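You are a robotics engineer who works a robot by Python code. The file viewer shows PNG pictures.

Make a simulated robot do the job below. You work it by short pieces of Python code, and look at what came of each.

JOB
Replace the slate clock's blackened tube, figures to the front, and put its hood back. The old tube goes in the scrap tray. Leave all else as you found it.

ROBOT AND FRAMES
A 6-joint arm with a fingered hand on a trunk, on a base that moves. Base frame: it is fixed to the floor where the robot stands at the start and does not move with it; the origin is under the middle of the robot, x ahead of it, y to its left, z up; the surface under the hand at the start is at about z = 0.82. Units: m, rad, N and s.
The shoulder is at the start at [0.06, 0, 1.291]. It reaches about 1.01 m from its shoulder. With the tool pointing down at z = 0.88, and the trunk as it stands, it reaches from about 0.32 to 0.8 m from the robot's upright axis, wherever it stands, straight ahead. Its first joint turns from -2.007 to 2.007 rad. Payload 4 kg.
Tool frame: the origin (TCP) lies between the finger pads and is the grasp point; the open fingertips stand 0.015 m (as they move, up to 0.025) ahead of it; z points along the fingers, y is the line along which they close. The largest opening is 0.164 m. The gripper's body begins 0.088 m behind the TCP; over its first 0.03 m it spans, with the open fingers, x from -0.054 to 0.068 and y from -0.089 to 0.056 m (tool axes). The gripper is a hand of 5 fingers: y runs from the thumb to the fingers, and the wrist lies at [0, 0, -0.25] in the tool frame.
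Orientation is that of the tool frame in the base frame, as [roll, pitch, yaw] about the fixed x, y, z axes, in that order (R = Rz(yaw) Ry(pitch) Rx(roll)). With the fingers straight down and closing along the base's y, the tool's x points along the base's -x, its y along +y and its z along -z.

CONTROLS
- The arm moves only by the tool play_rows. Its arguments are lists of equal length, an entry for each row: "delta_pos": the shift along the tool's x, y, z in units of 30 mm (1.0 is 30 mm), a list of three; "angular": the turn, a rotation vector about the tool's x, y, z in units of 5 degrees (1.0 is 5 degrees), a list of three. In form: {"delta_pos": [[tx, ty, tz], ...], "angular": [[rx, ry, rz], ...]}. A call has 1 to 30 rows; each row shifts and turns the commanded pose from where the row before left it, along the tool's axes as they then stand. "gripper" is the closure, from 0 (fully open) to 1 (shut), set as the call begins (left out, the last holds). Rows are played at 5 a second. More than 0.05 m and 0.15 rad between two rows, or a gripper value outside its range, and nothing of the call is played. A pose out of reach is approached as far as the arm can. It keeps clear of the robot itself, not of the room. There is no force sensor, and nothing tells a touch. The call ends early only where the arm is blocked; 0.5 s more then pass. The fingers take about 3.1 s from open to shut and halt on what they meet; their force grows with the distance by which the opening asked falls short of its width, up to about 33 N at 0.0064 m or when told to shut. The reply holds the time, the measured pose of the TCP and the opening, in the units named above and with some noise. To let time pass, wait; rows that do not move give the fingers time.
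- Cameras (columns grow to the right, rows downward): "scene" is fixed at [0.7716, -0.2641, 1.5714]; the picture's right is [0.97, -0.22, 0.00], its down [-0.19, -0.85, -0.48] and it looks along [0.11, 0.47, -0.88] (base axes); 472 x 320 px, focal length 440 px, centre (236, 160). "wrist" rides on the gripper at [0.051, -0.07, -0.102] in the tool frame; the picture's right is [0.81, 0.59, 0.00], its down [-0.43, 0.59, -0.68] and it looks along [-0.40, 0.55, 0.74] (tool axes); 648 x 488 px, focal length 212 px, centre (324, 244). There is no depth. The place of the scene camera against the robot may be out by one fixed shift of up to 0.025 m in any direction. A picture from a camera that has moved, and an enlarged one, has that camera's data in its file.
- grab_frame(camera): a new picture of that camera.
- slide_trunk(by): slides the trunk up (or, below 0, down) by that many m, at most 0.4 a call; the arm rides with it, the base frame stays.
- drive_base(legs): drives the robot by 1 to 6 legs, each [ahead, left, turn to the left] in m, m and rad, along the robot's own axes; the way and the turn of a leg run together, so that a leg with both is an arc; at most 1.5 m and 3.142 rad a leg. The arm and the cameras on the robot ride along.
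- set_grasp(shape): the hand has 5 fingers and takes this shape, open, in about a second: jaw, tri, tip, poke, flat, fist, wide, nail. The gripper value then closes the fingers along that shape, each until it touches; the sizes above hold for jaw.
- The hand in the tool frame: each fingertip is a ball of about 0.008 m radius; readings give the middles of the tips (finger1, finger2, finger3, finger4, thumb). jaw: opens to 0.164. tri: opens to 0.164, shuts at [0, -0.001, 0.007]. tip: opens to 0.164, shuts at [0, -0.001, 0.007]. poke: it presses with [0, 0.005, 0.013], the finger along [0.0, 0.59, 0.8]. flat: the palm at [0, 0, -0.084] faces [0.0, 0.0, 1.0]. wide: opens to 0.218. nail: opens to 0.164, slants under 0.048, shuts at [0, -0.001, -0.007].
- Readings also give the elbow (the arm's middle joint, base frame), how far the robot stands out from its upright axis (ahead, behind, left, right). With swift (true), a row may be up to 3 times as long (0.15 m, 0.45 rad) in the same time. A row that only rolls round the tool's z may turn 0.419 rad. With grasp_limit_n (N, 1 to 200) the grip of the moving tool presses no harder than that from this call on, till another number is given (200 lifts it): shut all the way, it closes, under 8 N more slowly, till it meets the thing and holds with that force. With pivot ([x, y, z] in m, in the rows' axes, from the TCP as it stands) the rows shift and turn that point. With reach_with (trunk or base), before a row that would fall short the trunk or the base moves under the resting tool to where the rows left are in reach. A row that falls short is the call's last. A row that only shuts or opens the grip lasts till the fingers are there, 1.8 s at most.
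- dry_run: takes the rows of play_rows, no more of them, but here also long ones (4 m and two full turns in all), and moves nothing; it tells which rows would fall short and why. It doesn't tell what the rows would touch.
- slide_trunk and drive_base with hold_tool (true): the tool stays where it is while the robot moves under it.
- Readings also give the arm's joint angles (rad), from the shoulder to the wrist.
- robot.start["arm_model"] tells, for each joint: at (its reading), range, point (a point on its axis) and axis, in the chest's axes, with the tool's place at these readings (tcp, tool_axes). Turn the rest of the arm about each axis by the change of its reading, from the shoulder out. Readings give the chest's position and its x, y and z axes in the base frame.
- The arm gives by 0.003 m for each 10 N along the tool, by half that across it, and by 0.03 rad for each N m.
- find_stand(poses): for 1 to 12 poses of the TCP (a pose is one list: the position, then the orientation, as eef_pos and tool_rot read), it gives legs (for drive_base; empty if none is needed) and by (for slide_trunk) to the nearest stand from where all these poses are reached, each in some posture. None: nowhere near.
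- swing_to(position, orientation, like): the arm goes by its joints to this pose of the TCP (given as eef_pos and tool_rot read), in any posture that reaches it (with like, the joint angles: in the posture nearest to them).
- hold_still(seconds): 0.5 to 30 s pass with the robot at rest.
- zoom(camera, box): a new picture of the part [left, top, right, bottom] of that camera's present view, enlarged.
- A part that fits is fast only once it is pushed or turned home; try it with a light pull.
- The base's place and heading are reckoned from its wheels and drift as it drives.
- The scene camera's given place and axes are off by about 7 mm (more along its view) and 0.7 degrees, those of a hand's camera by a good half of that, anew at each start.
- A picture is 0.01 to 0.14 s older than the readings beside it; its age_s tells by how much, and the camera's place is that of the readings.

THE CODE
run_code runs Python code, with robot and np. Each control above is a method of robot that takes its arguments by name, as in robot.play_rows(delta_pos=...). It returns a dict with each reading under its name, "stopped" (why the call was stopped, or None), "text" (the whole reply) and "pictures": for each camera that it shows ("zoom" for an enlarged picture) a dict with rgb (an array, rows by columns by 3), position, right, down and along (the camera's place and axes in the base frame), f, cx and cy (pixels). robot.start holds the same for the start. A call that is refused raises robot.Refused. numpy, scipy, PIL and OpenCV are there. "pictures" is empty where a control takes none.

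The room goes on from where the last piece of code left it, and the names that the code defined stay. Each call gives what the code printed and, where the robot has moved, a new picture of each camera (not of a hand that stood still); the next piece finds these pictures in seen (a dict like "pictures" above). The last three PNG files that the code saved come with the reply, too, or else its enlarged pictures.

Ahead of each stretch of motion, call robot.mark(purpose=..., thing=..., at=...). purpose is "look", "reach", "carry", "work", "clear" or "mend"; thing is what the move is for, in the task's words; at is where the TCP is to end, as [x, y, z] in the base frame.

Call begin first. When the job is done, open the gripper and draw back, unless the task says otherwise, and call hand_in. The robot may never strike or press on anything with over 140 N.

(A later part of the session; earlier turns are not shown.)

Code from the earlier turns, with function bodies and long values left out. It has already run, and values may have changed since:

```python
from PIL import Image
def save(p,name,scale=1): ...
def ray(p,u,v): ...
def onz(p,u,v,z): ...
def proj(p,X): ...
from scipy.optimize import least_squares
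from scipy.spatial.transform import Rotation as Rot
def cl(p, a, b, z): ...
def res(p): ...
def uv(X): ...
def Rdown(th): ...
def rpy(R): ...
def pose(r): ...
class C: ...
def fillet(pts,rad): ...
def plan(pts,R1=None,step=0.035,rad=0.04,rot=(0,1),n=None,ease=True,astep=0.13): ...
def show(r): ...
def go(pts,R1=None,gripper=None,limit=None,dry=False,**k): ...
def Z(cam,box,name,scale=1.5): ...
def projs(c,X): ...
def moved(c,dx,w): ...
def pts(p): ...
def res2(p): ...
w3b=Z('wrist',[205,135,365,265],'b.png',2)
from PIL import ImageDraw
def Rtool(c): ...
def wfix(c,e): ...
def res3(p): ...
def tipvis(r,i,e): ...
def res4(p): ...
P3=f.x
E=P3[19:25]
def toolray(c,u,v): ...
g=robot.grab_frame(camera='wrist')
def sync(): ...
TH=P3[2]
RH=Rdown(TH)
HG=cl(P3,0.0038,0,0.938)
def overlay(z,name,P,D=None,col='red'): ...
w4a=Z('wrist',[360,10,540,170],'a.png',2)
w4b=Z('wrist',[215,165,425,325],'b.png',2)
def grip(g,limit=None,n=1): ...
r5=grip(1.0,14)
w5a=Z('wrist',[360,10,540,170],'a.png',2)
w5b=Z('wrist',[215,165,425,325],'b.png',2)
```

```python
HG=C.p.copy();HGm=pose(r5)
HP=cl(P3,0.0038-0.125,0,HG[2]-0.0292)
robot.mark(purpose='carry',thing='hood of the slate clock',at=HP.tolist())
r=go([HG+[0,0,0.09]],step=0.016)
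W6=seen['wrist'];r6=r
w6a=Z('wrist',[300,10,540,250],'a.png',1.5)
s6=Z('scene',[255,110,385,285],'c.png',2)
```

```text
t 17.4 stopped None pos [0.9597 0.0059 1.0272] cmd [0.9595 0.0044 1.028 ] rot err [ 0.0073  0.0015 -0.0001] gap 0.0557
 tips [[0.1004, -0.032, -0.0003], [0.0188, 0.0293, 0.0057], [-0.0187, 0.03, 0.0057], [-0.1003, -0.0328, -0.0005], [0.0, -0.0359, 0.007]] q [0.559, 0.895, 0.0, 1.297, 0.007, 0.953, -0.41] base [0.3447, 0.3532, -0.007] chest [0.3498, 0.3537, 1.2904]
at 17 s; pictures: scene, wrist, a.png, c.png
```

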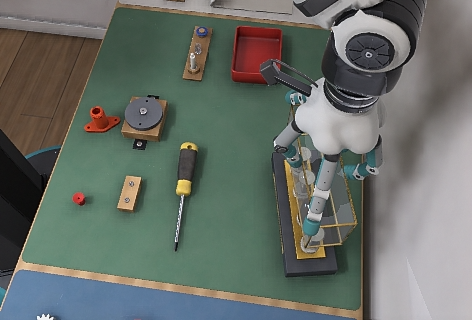

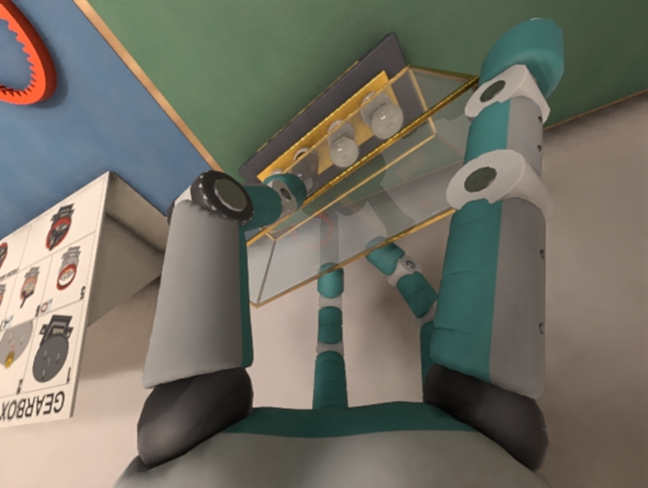

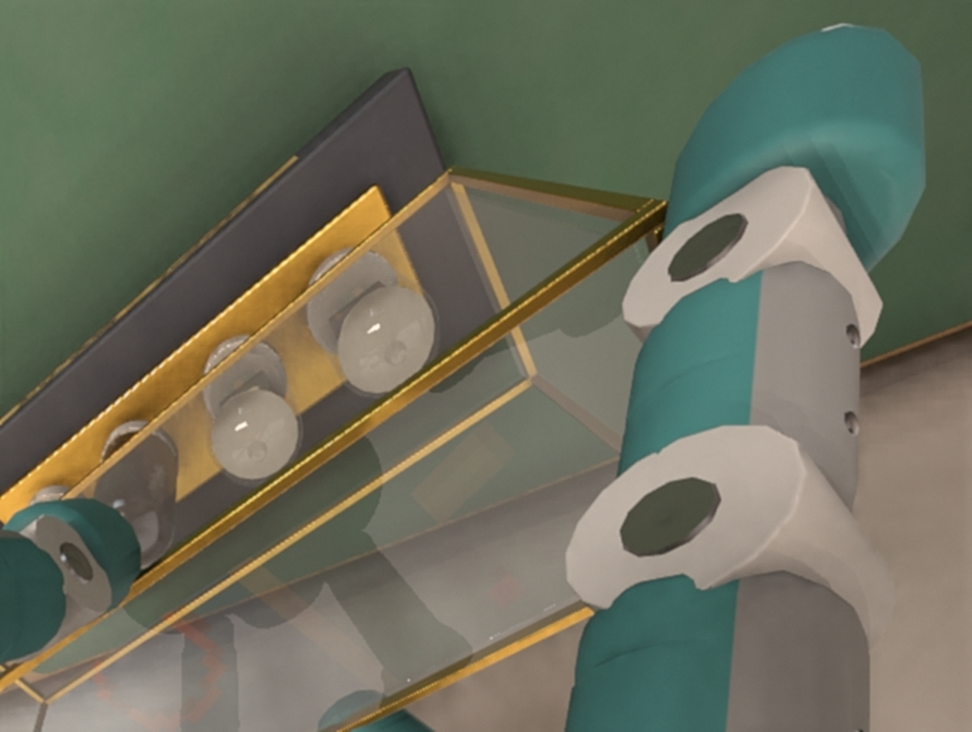

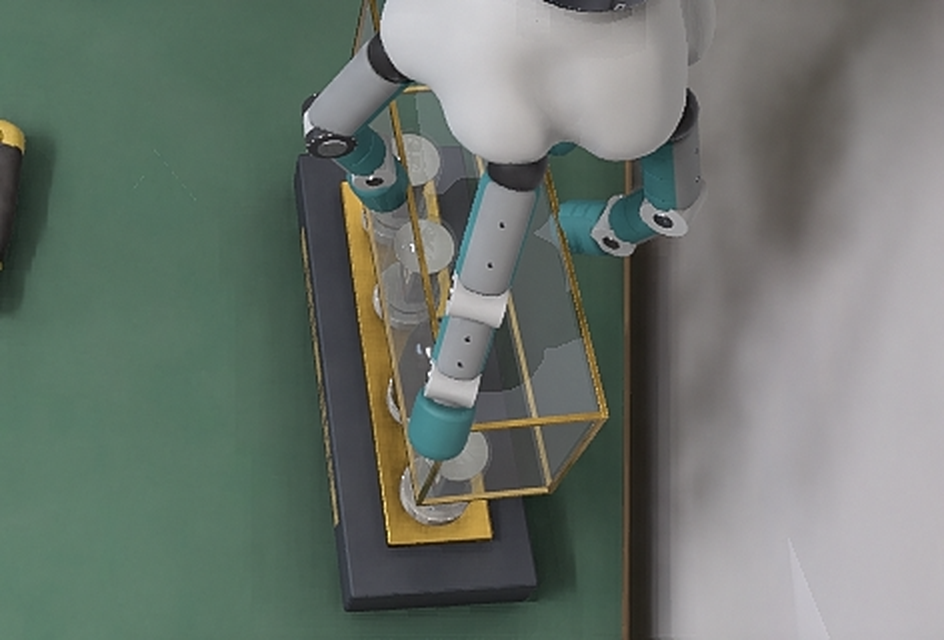

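```python
HW,HL,HH=P3[3],P3[4],P3[6]-P3[5]
def hoodpt(x,n):  # x: top-centre position, rotvec on top of the clock's heading
    R=Rot.from_rotvec(x[3:6]).as_matrix()@Rot.from_euler('z',TH).as_matrix()
    return x[:3]+R@np.array([(-1 if n[2]=='F' else 1)*HW/2,(1 if n[3]=='L' else -1)*HL/2,0 if n[1]=='t' else -HH])
def sfix(c): return moved(c,P3[13:16],P3[16:19])
def fithood(obs,x0):
    f=least_squares(lambda x:np.concatenate([(projs(c,hoodpt(x,n))-q) for c,q,n in obs]),x0);print('hood',f.x.round(4),'res',f.fun.round(1));return f.x
W6['s']=1
cw=wfix(w6a,E)
x=fithood([(cw,(450,170),'hbFL'),(cw,(534,379),'hbBL'),(cw,(668,203),'htFL'),(cw,(45,706),'hbBR'),(wfix(W6,E),(257,306),'htBR')],np.r_[0.956,0.005,1.03,0,0,0])
x2=fithood([(sfix(s6),(608,417),'htBR'),(sfix(s6),(551,492),'hbBR'),(sfix(s6),(416,504),'hbFR')]+[(cw,(450,170),'hbFL'),(cw,(534,379),'hbBL'),(cw,(668,203),'htFL'),(cw,(45,706),'hbBR')],x)
print(r6['eef_pos'])
```

```text
hood [ 0.9671  0.0186  0.988  -0.0503  0.0054 -0.038 ] res [ 14.5  16.3 -14.3 -12.3 -12.3  -0.3  28.  -56.9  -1.9  76.2]
hood [ 0.9558  0.005   1.0264  0.0065 -0.0117  0.0375] res [-2.4 -4.5  0.3 -0.9 -1.5  0.8 -0.3 -1.3  0.9  0.5 -1.3  1.4  0.9  0.7]
[0.9597, 0.0059, 1.0272]
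at 17 s; pictures: none, as the robot has not moved
```

```python
w6b=Z('wrist',[300,10,540,250],'a.png',1.5)
print(robot.zoom(camera='wrist',box=[300,10,540,250])['text'])
import cv2
def gray(z): return cv2.cvtColor(np.asarray(z['rgb']).astype(np.uint8),cv2.COLOR_RGB2GRAY).astype(np.float32)
A,B=gray(w6a),gray(w6b)
print(cv2.phaseCorrelate(A[100:280,280:400],B[100:280,280:400]),np.abs(A-B).mean())
```

```text
2.03 times; it has an f, cx and cy of its own
((-0.008859005485604143, -0.007835552257645872), 0.9842643437562165) 18.855751
at 17 s; pictures: a.png
```

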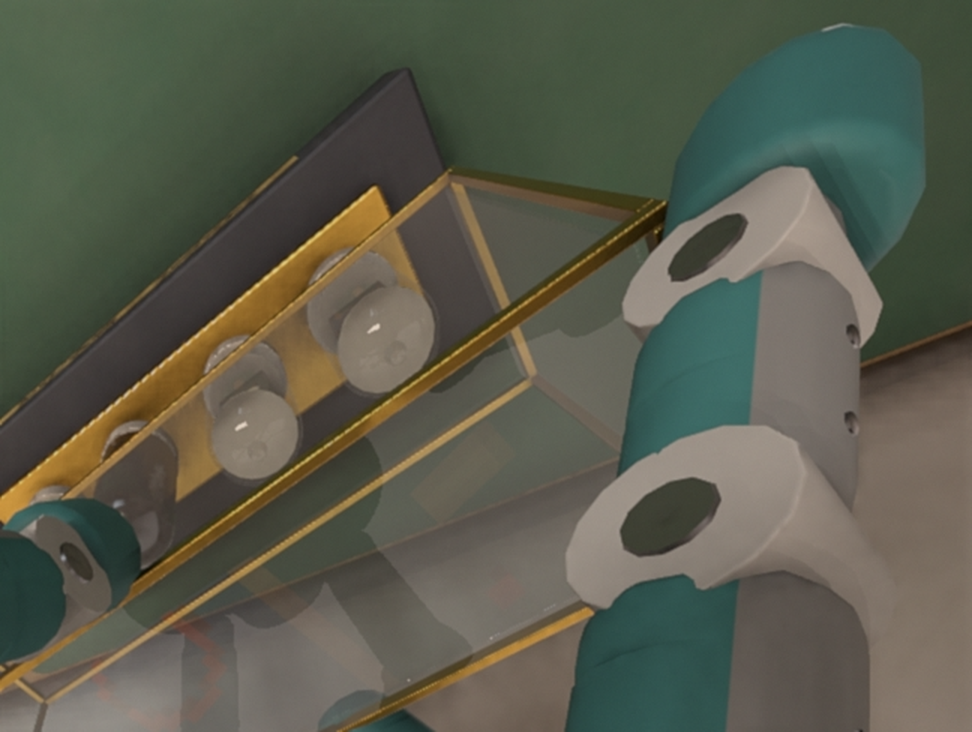

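```python
HP=cl(P3,0.0038-0.125,0,0.938-0.0292+0.0095)
robot.mark(purpose='carry',thing='hood of the slate clock',at=HP.tolist())
top=1.058
r=go([np.r_[HG[:2],top],np.r_[HP[:2],top],HP+[0,0,0.006]],step=0.022,rad=[0.018,0.06])
r7=r
w7a=Z('wrist',[300,10,540,250],'a.png',1.5)
s7=Z('scene',[180,120,330,290],'c.png',2)
```

```text
t 20.6 stopped None pos [0.836  0.0275 0.9236] cmd [0.8361 0.0242 0.9243] rot err [ 0.0073  0.0015 -0.0001] gap 0.0564
 tips [[0.1004, -0.032, -0.0003], [0.0195, 0.0291, 0.006], [-0.0199, 0.0297, 0.0061], [-0.1001, -0.0339, 0.0002], [0.0004, -0.037, 0.0066]] q [0.649, 0.846, 0.0, 1.733, 0.01, 0.565, -0.504] base [0.3447, 0.3532, -0.007] chest [0.3494, 0.3537, 1.2904]
at 21 s; pictures: scene, wrist, a.png, c.png
```

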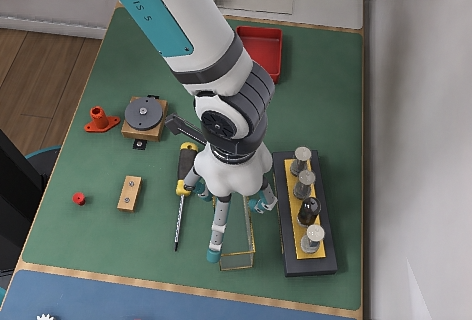

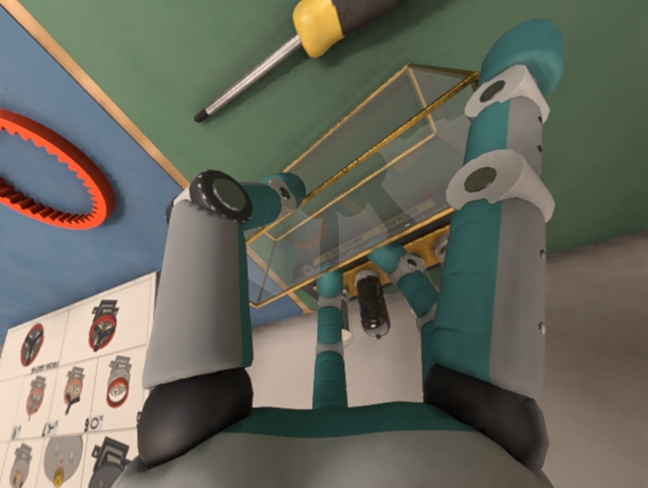

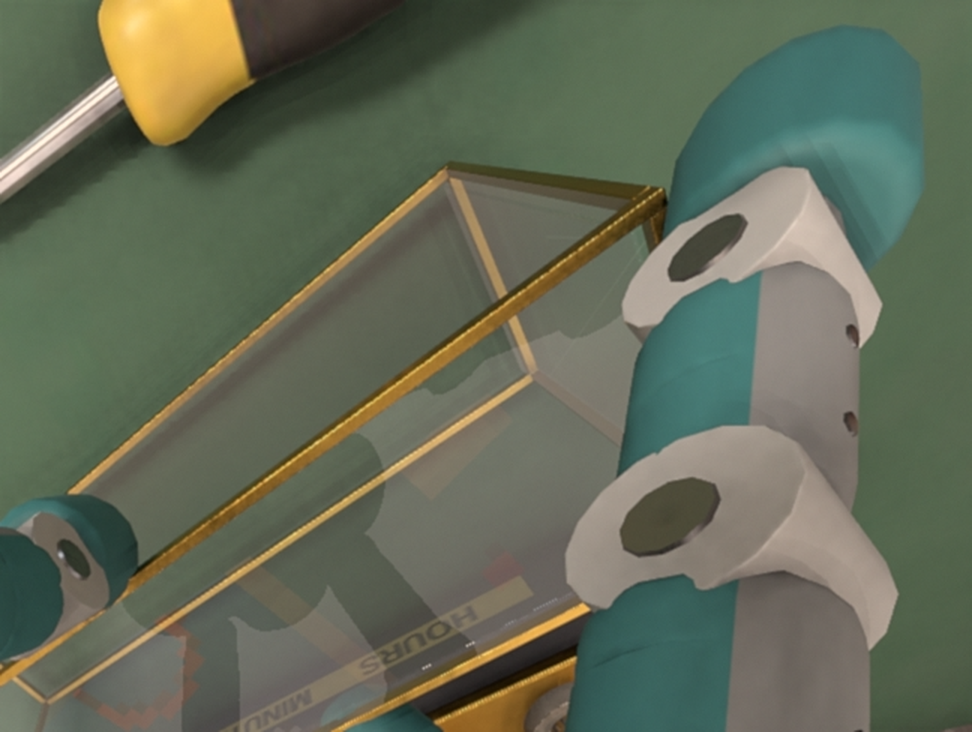

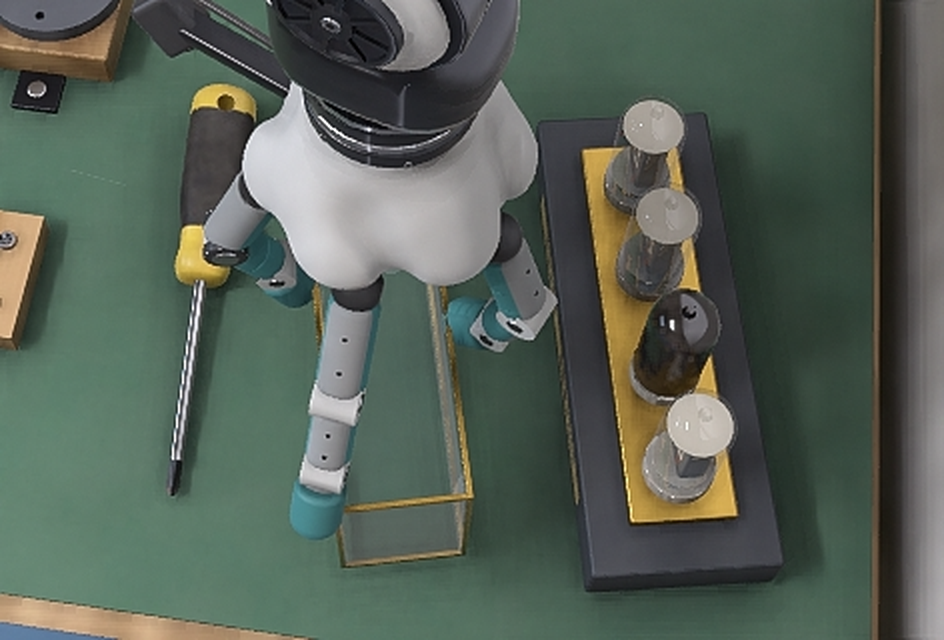

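```python
cw=wfix(w7a,E)
x7=fithood([(sfix(s7),(474,497),'htBR'),(sfix(s7),(465,555),'hbBR'),(sfix(s7),(340,568),'hbFR'),(cw,(448,164),'hbFL'),(cw,(535,373),'hbBL'),(cw,(666,191),'htFL'),(cw,(45,704),'hbBR')],np.r_[0.832,0.025,0.92,0,0,0])
def tri(obs):
    A=np.zeros((3,3));b=np.zeros(3)
    for c,q in obs:
        o,d=ray(c,q[0]/c.get('s',1),q[1]/c.get('s',1));M=np.eye(3)-np.outer(d,d);A+=M;b+=M@o
    return np.linalg.solve(A,b)
print('screwdriver tip',tri([(sfix(s7),(173,494)),(wfix(seen['wrist'],E),(196,121))]))
r=go([np.r_[HP[:2],0.9155]],step=0.004)
w8a=Z('wrist',[300,10,540,250],'a.png',1.5)
s8=Z('scene',[180,120,330,290],'c.png',2)
```

```text
hood [ 0.8308  0.0255  0.9233  0.0031 -0.0113  0.0403] res [-1.4 -0.6  0.7  1.4  0.4  1.6  0.4 -1.3 -0.8  0.8  0.3  0.2  1.3  0.3]
screwdriver tip [ 0.72551848 -0.01538405  0.82658552]
t 21.6 stopped None pos [0.8364 0.0259 0.9144] cmd [0.8361 0.0242 0.9155] rot err [ 0.0075  0.0024 -0.0001] gap 0.0563
 tips [[0.1004, -0.032, -0.0003], [0.0204, 0.0278, 0.0064], [-0.0199, 0.0297, 0.0061], [-0.1, -0.034, -0.0015], [0.0004, -0.037, 0.0066]] q [0.646, 0.866, 0.0, 1.726, 0.007, 0.553, -0.501] base [0.3447, 0.3532, -0.007] chest [0.3493, 0.3539, 1.2905]
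at 22 s; pictures: scene, wrist, a.png, c.png
```

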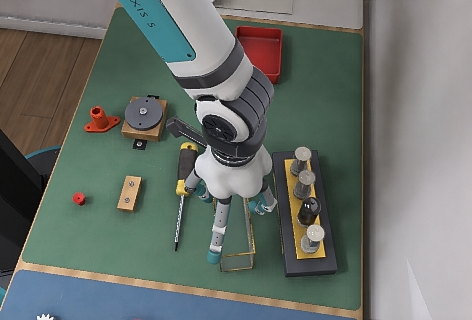

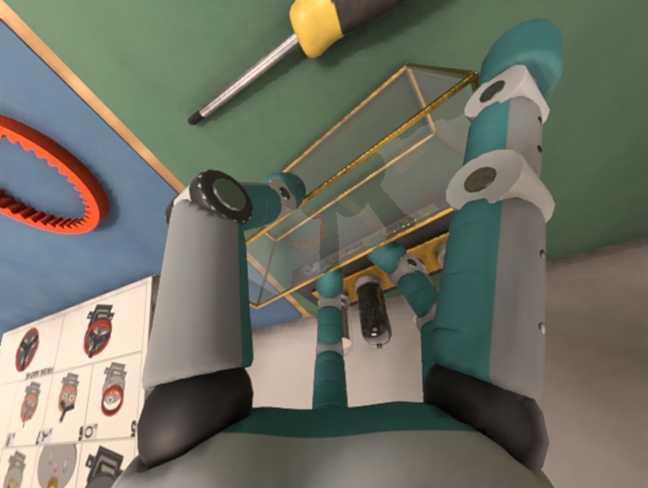

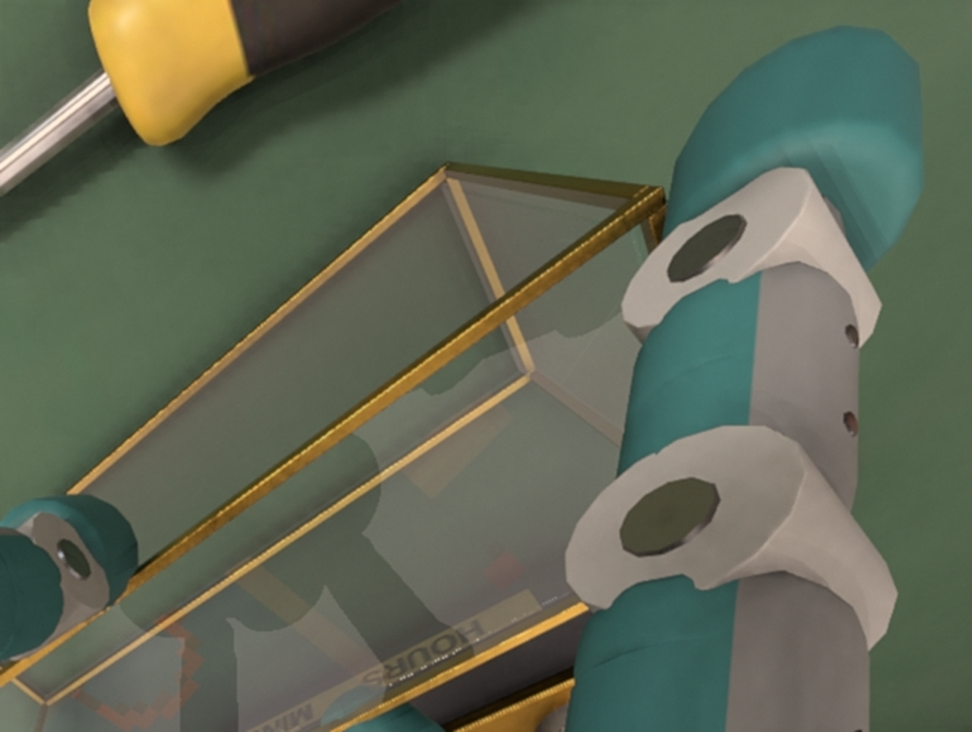

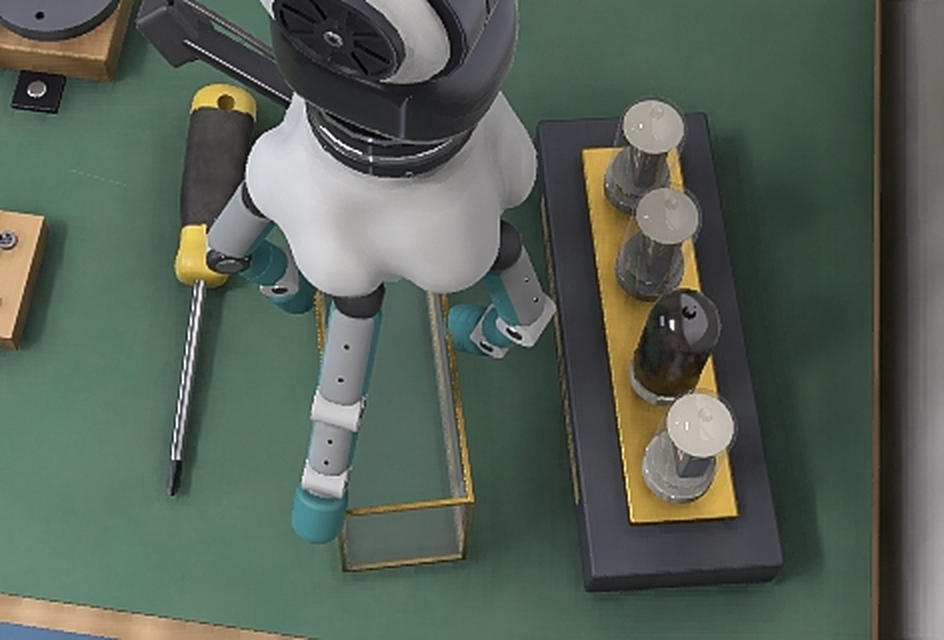

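```python
s8t=Z('scene',[272,185,352,255],'b.png',2.5)
w8t=Z('wrist',[325,250,445,360],'a.png',2)
robot.mark(purpose='clear',thing='hood of the slate clock',at=C.p.tolist())
r=grip(0.47)
s9=Z('scene',[180,120,330,290],'c.png',2)
```

```text
t 23.3 stopped None pos [0.8363 0.0255 0.9141] cmd [0.8361 0.0242 0.9155] rot err [ 0.006  -0.0004 -0.0021] gap 0.0868
 tips [[0.1117, -0.0358, -0.0099], [0.0296, 0.0415, 0.0064], [-0.0295, 0.0421, 0.0069], [-0.1129, -0.036, -0.0104], [0.0002, -0.0529, 0.0077]] q [0.648, 0.867, 0.0, 1.726, 0.009, 0.553, -0.503] base [0.3447, 0.3532, -0.007] chest [0.3492, 0.3538, 1.2904]
at 23 s; pictures: scene, wrist, b.png, a.png, c.png
```

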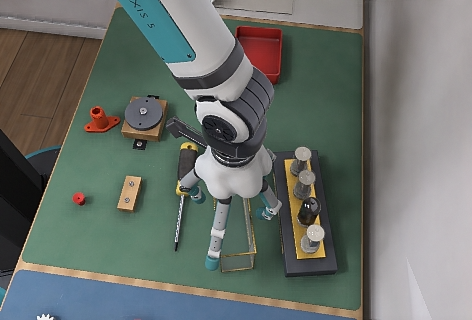

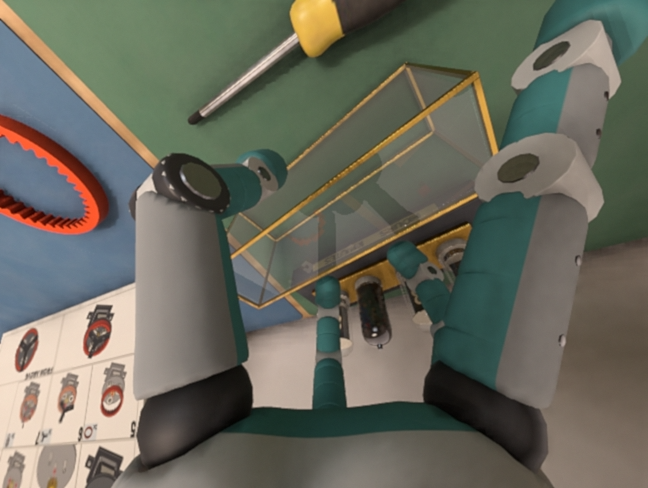

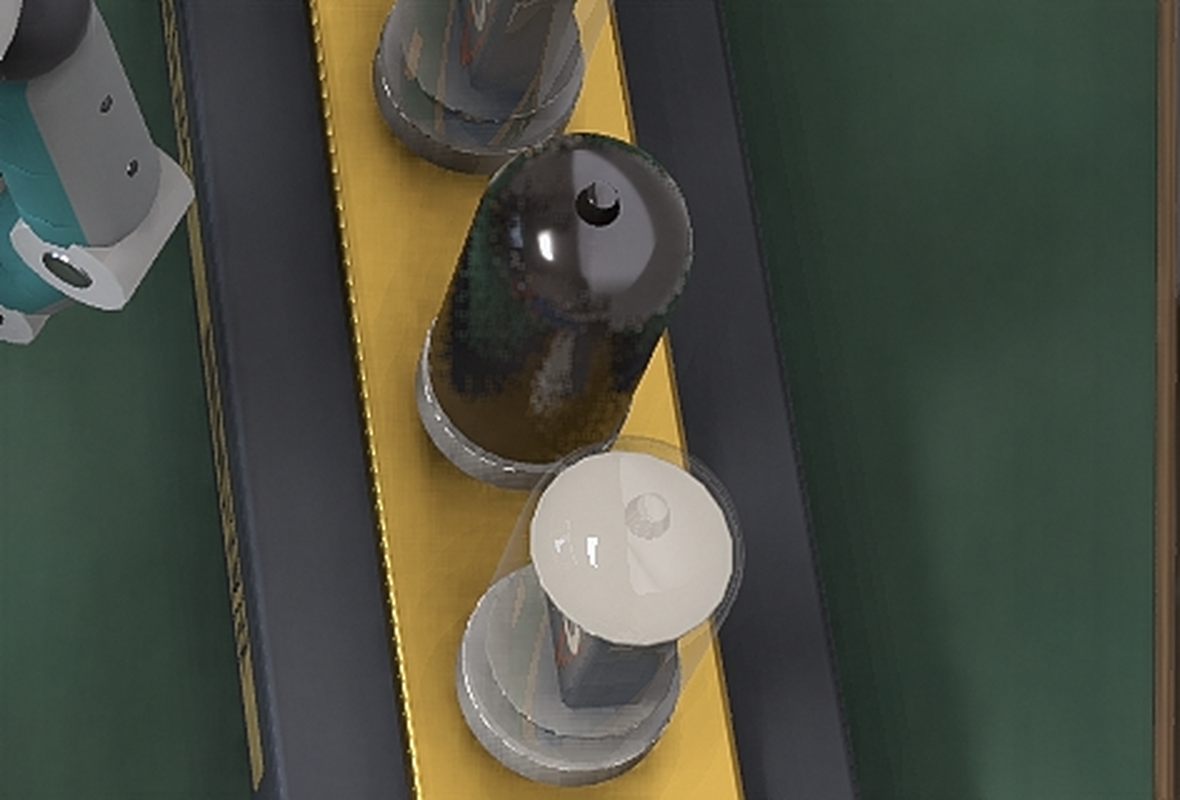

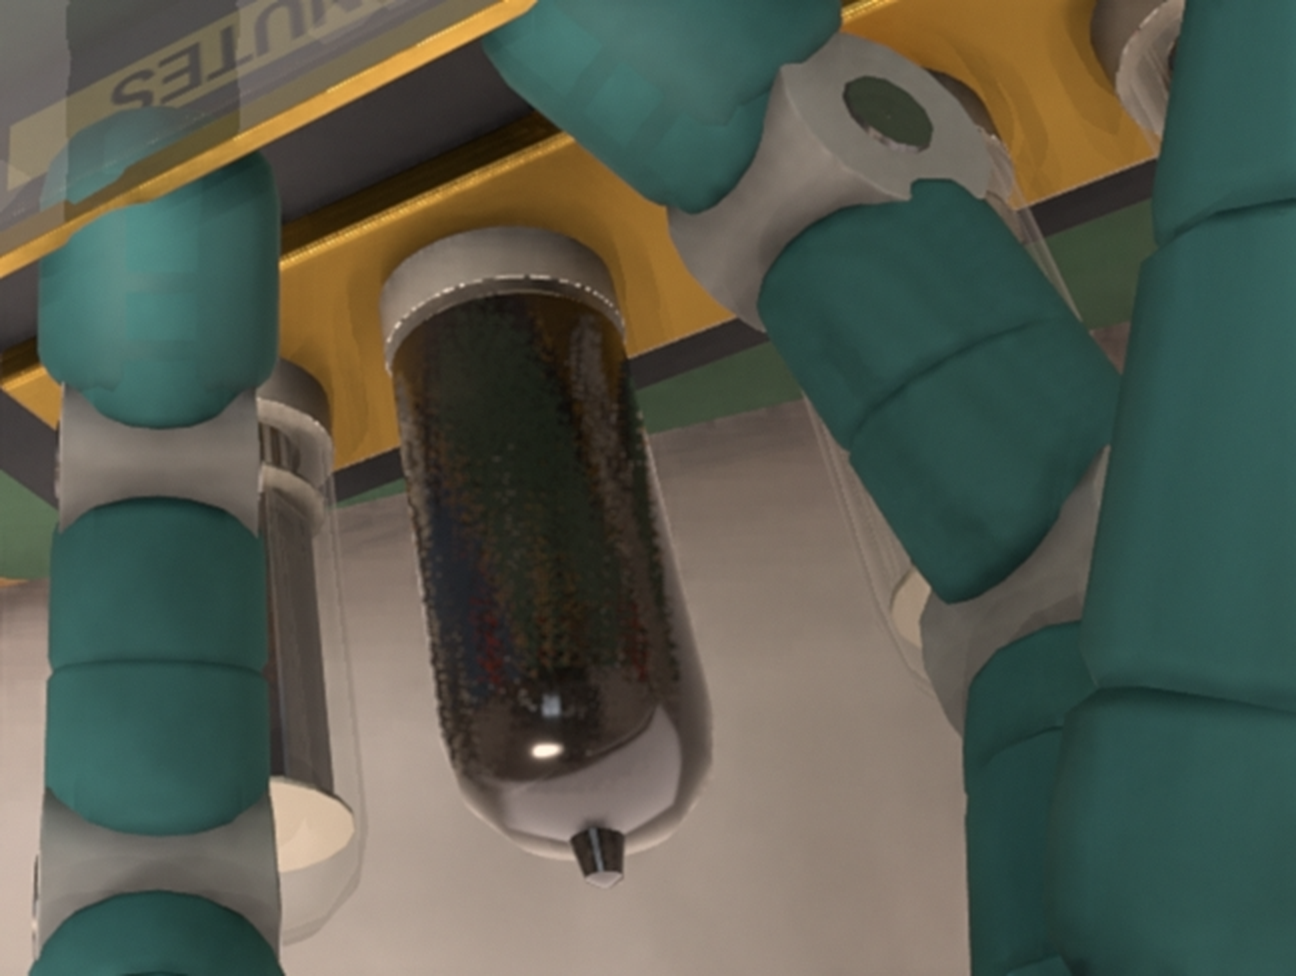

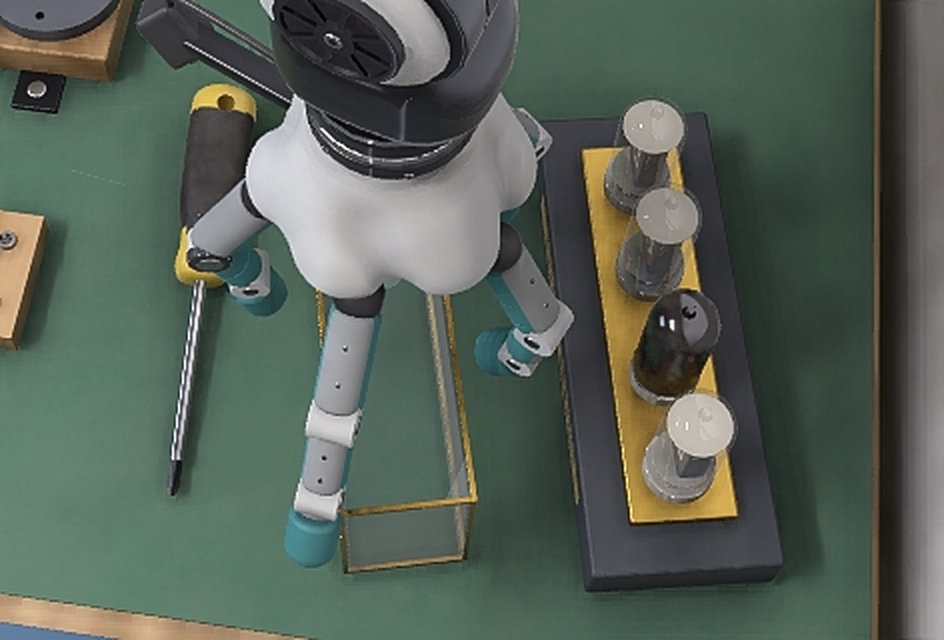

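```python
tipX=tri([(wfix(w8t,E),(603,876)),(sfix(s8t),(603,192)),(wfix(w3b,E),(777,455)),(wfix(w4b,E),(482,545))]);print('tip',tipX,cl(P3,0,P3[12],P3[11]))
def vert_hit(c,q,X):  # height at which a pixel's ray passes the vertical through X, and the miss
    o,d=ray(c,q[0]/c['s'],q[1]/c['s']);t=((X[:2]-o[:2])@d[:2])/(d[:2]@d[:2]);Y=o+t*d;return Y[2].round(4),np.linalg.norm(Y[:2]-X[:2]).round(4)
cw=wfix(w8t,E)
for n,q in [('ring top L',(388,362)),('ring top R',(626,338)),('ring bot L',(381,303)),('ring bot R',(613,280)),('shoulder L',(447,745)),('shoulder R',(711,715)),('pip base',(597,838))]: print(n,vert_hit(cw,q,tipX))
TO=cl(P3,0,P3[12],0.904)
RT=Rdown(TH+0.11)
bias=np.array([0,-0.0015,0.001])
robot.mark(purpose='reach',thing='blackened tube',at=TO.tolist())
r=go([np.r_[C.p[:2],0.985],np.r_[TO[:2]+bias[:2],0.985],TO+bias],RT,gripper=0.55,step=0.03,rad=[0.04,0.03],rot=(0.2,0.7))
r10=r
w10=Z('wrist',[230,110,440,300],'a.png',2)
s10=Z('scene',[265,170,365,280],'c.png',2)
```

```text
tip [ 0.95138605 -0.01967927  0.9355598 ] [ 0.9517431  -0.02003502  0.93379335]
ring top L (np.float64(0.87), np.float64(0.0149))
ring top R (np.float64(0.8718), np.float64(0.0157))
ring bot L (np.float64(0.8605), np.float64(0.0148))
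ring bot R (np.float64(0.8626), np.float64(0.0159))
shoulder L (np.float64(0.921), np.float64(0.0142))
shoulder R (np.float64(0.9211), np.float64(0.0147))
pip base (np.float64(0.9323), np.float64(0.0002))
t 25.9 stopped None pos [ 0.9503 -0.0212  0.9031] cmd [ 0.9517 -0.0215  0.905 ] rot err [ 0.0092  0.0041 -0.0041] gap 0.0743
 tips [[0.1118, -0.0359, -0.0086], [0.0254, 0.0354, 0.0072], [-0.0264, 0.0372, 0.0057], [-0.113, -0.0359, -0.0114], [0.0006, -0.0438, 0.0062]] q [0.597, 1.14, 0.0, 1.182, 0.007, 0.826, -0.557] base [0.3447, 0.3532, -0.007] chest [0.3497, 0.3537, 1.2904]
at 26 s; pictures: scene, wrist, a.png, c.png
```

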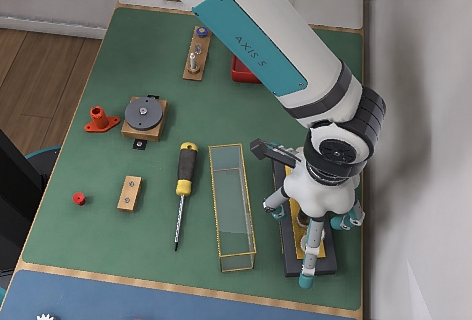

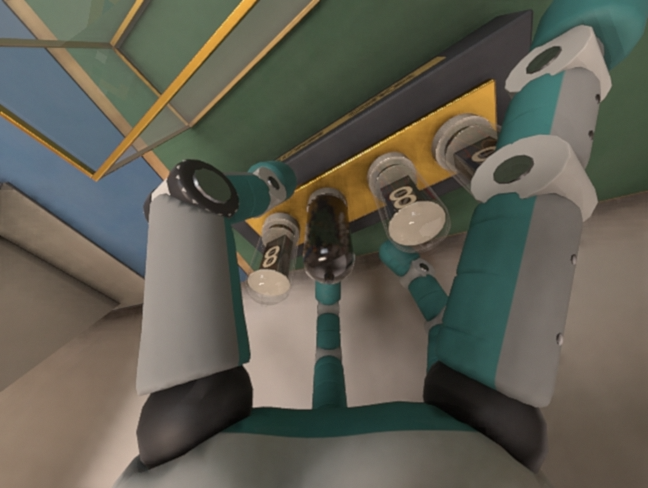

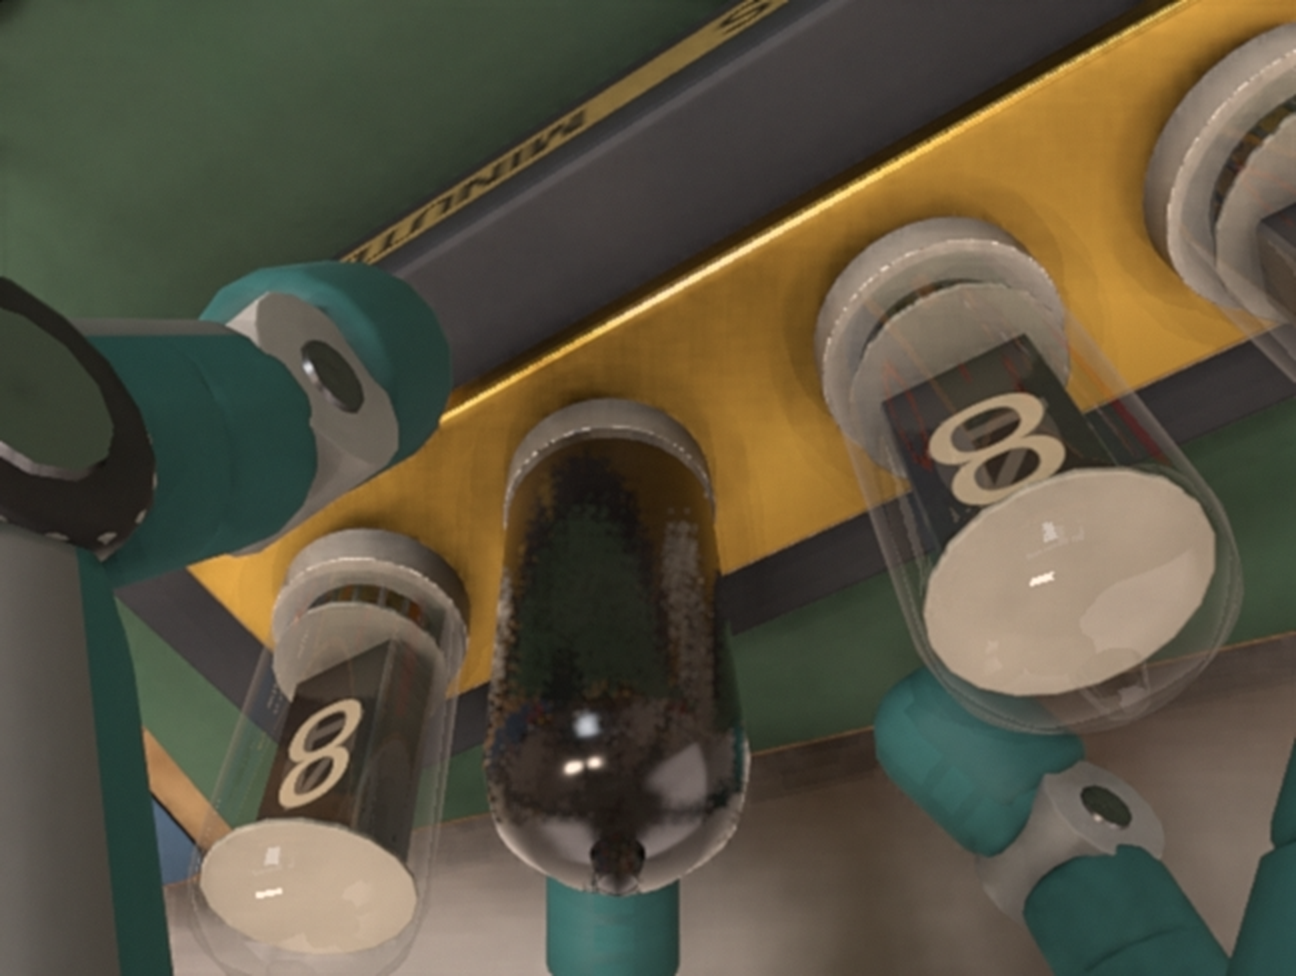

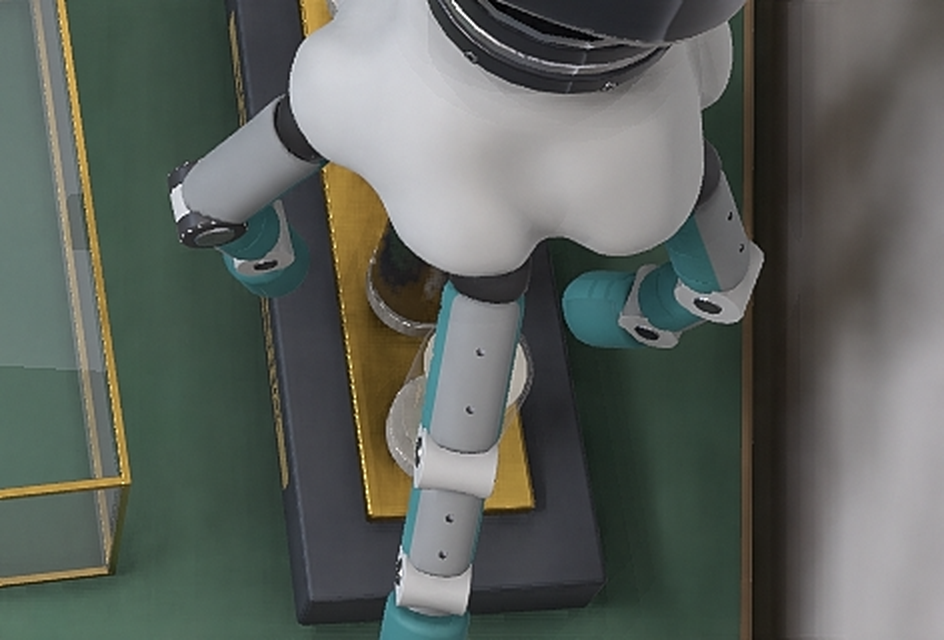

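```python
def tool_at_z(c,q,zt):
    o,d=toolray(c,q[0]/c['s'],q[1]/c['s']);return o+d*(zt-o[2])/d[2]
print('tip in tool',tool_at_z(w10,(615,870),0.9031-0.9355))
r11=grip(1.0,20)
w11=Z('wrist',[230,110,440,300],'a.png',2)
s11=Z('scene',[265,170,365,280],'c.png',2)
w11b=Z('wrist',[400,0,648,260],'b.png',1.5)
```

```text
tip in tool [ 0.00146151 -0.00416074 -0.0324    ]
t 28.4 stopped None pos [ 0.9506 -0.0213  0.9033] cmd [ 0.9517 -0.0215  0.905 ] rot err [ 0.0092  0.0041 -0.0041] gap 0.0282
 tips [[0.1118, -0.0359, -0.0086], [0.0128, 0.0178, 0.0067], [-0.0129, 0.0179, 0.0074], [-0.113, -0.0359, -0.0114], [0.0005, -0.0222, 0.0065]] q [0.597, 1.14, 0.0, 1.182, 0.007, 0.826, -0.557] base [0.3447, 0.3532, -0.007] chest [0.3498, 0.3536, 1.2904]
at 28 s; pictures: scene, wrist, a.png, c.png, b.png
```

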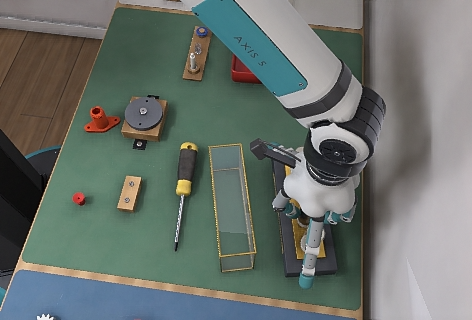

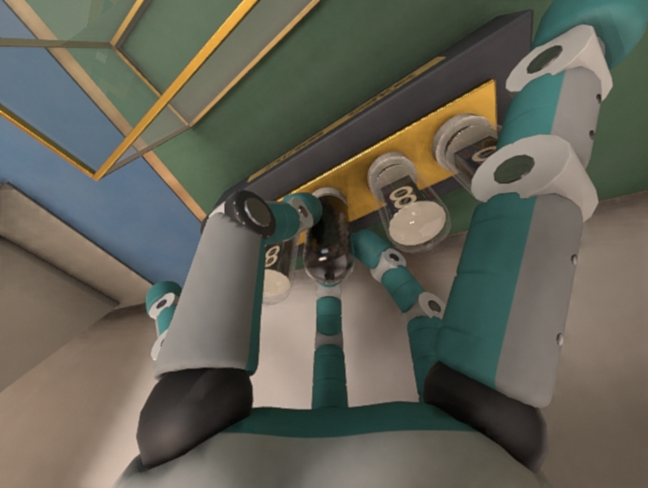

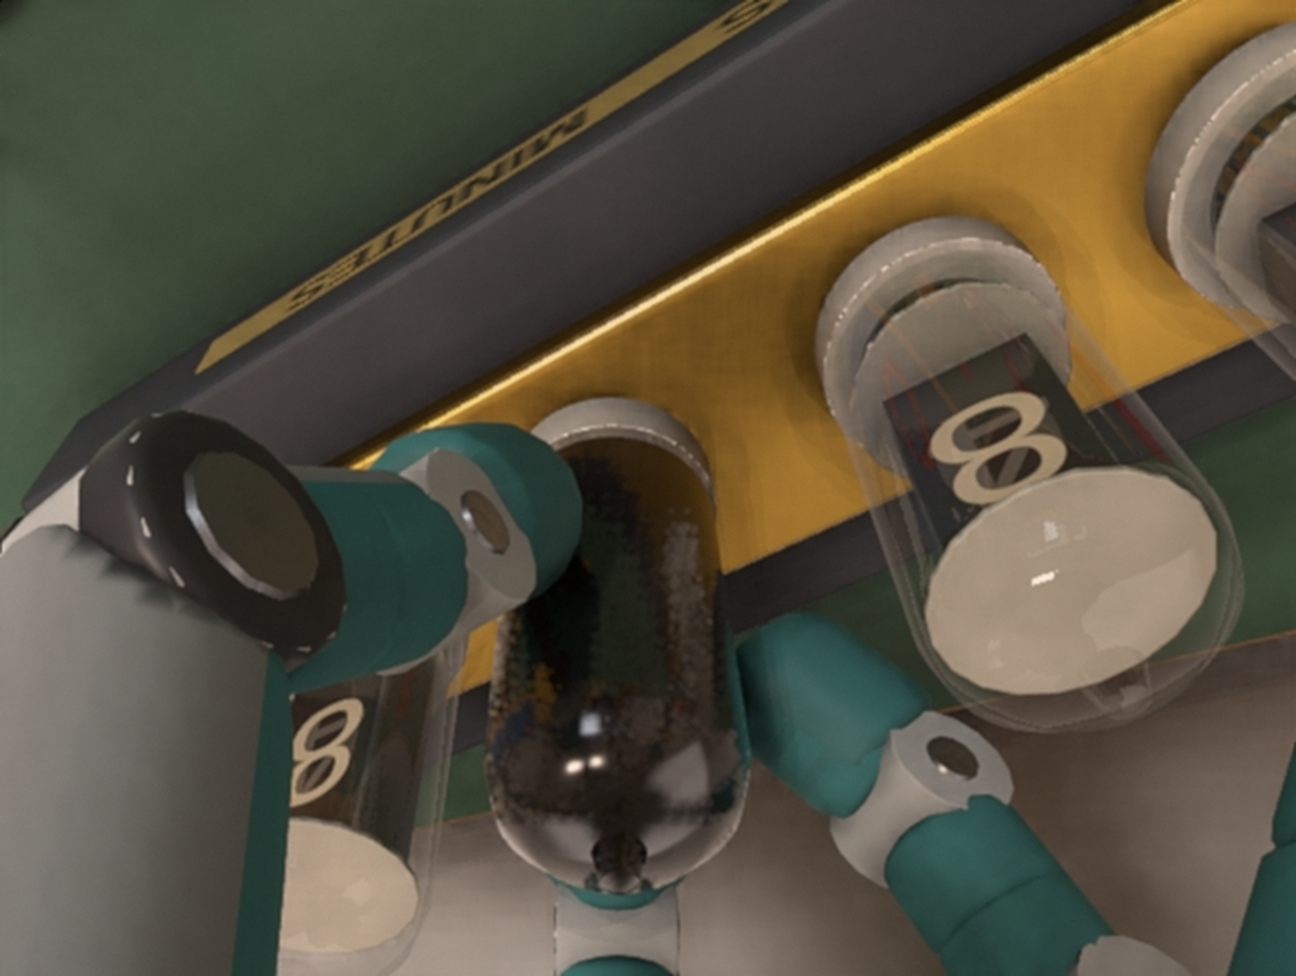

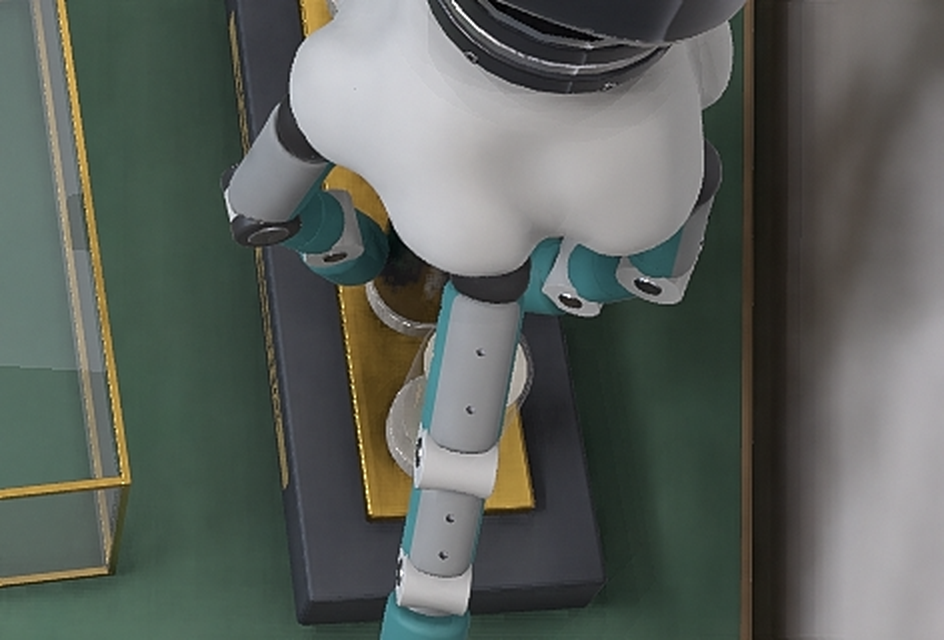

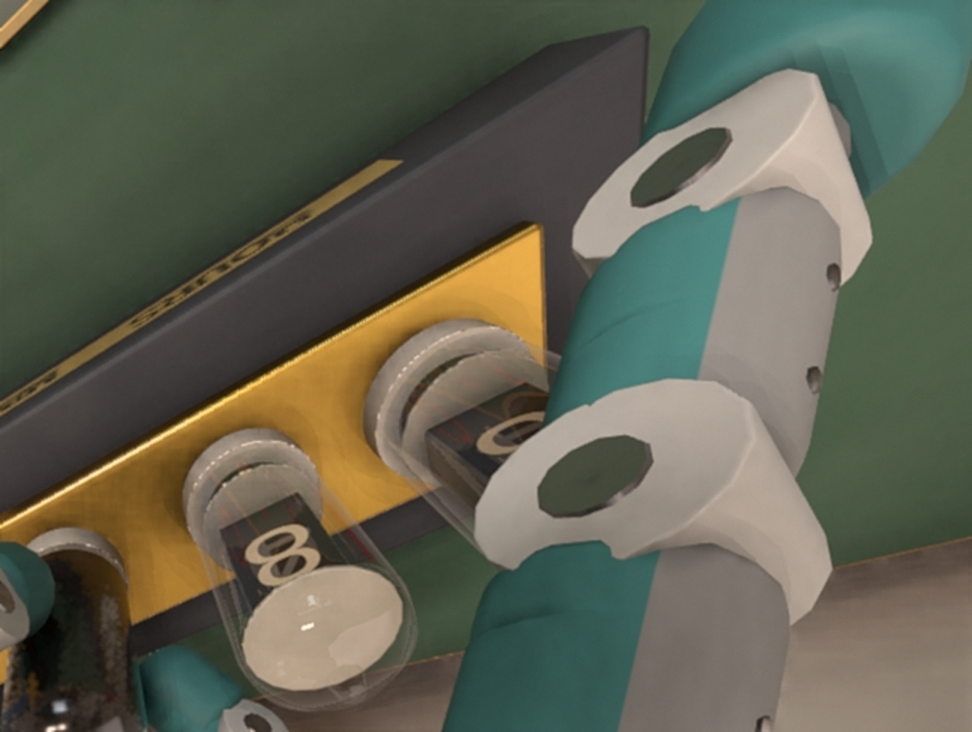

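```python
SOCK=(C.p.copy(),C.R.copy());W11=seen['wrist']
robot.mark(purpose='work',thing='blackened tube',at=(C.p+[0,0,0.03]).tolist())
r12=go([C.p+[0,0,0.03]],step=0.005)
w12=Z('wrist',[230,110,440,300],'a.png',2)
s12=Z('scene',[265,170,365,280],'c.png',2)
```

```text
t 30.3 stopped None pos [ 0.952  -0.0199  0.9325] cmd [ 0.9517 -0.0215  0.935 ] rot err [ 0.0092  0.0041 -0.0041] gap 0.0278
 tips [[0.0974, -0.0324, 0.0017], [0.0115, 0.0166, 0.0058], [-0.0123, 0.0162, 0.0057], [-0.0976, -0.032, 0.0005], [-0.0006, -0.0187, 0.0065]] q [0.597, 1.082, 0.0, 1.21, 0.007, 0.855, -0.557] base [0.3447, 0.3532, -0.007] chest [0.3497, 0.3536, 1.2904]
at 30 s; pictures: scene, wrist, a.png, c.png
```

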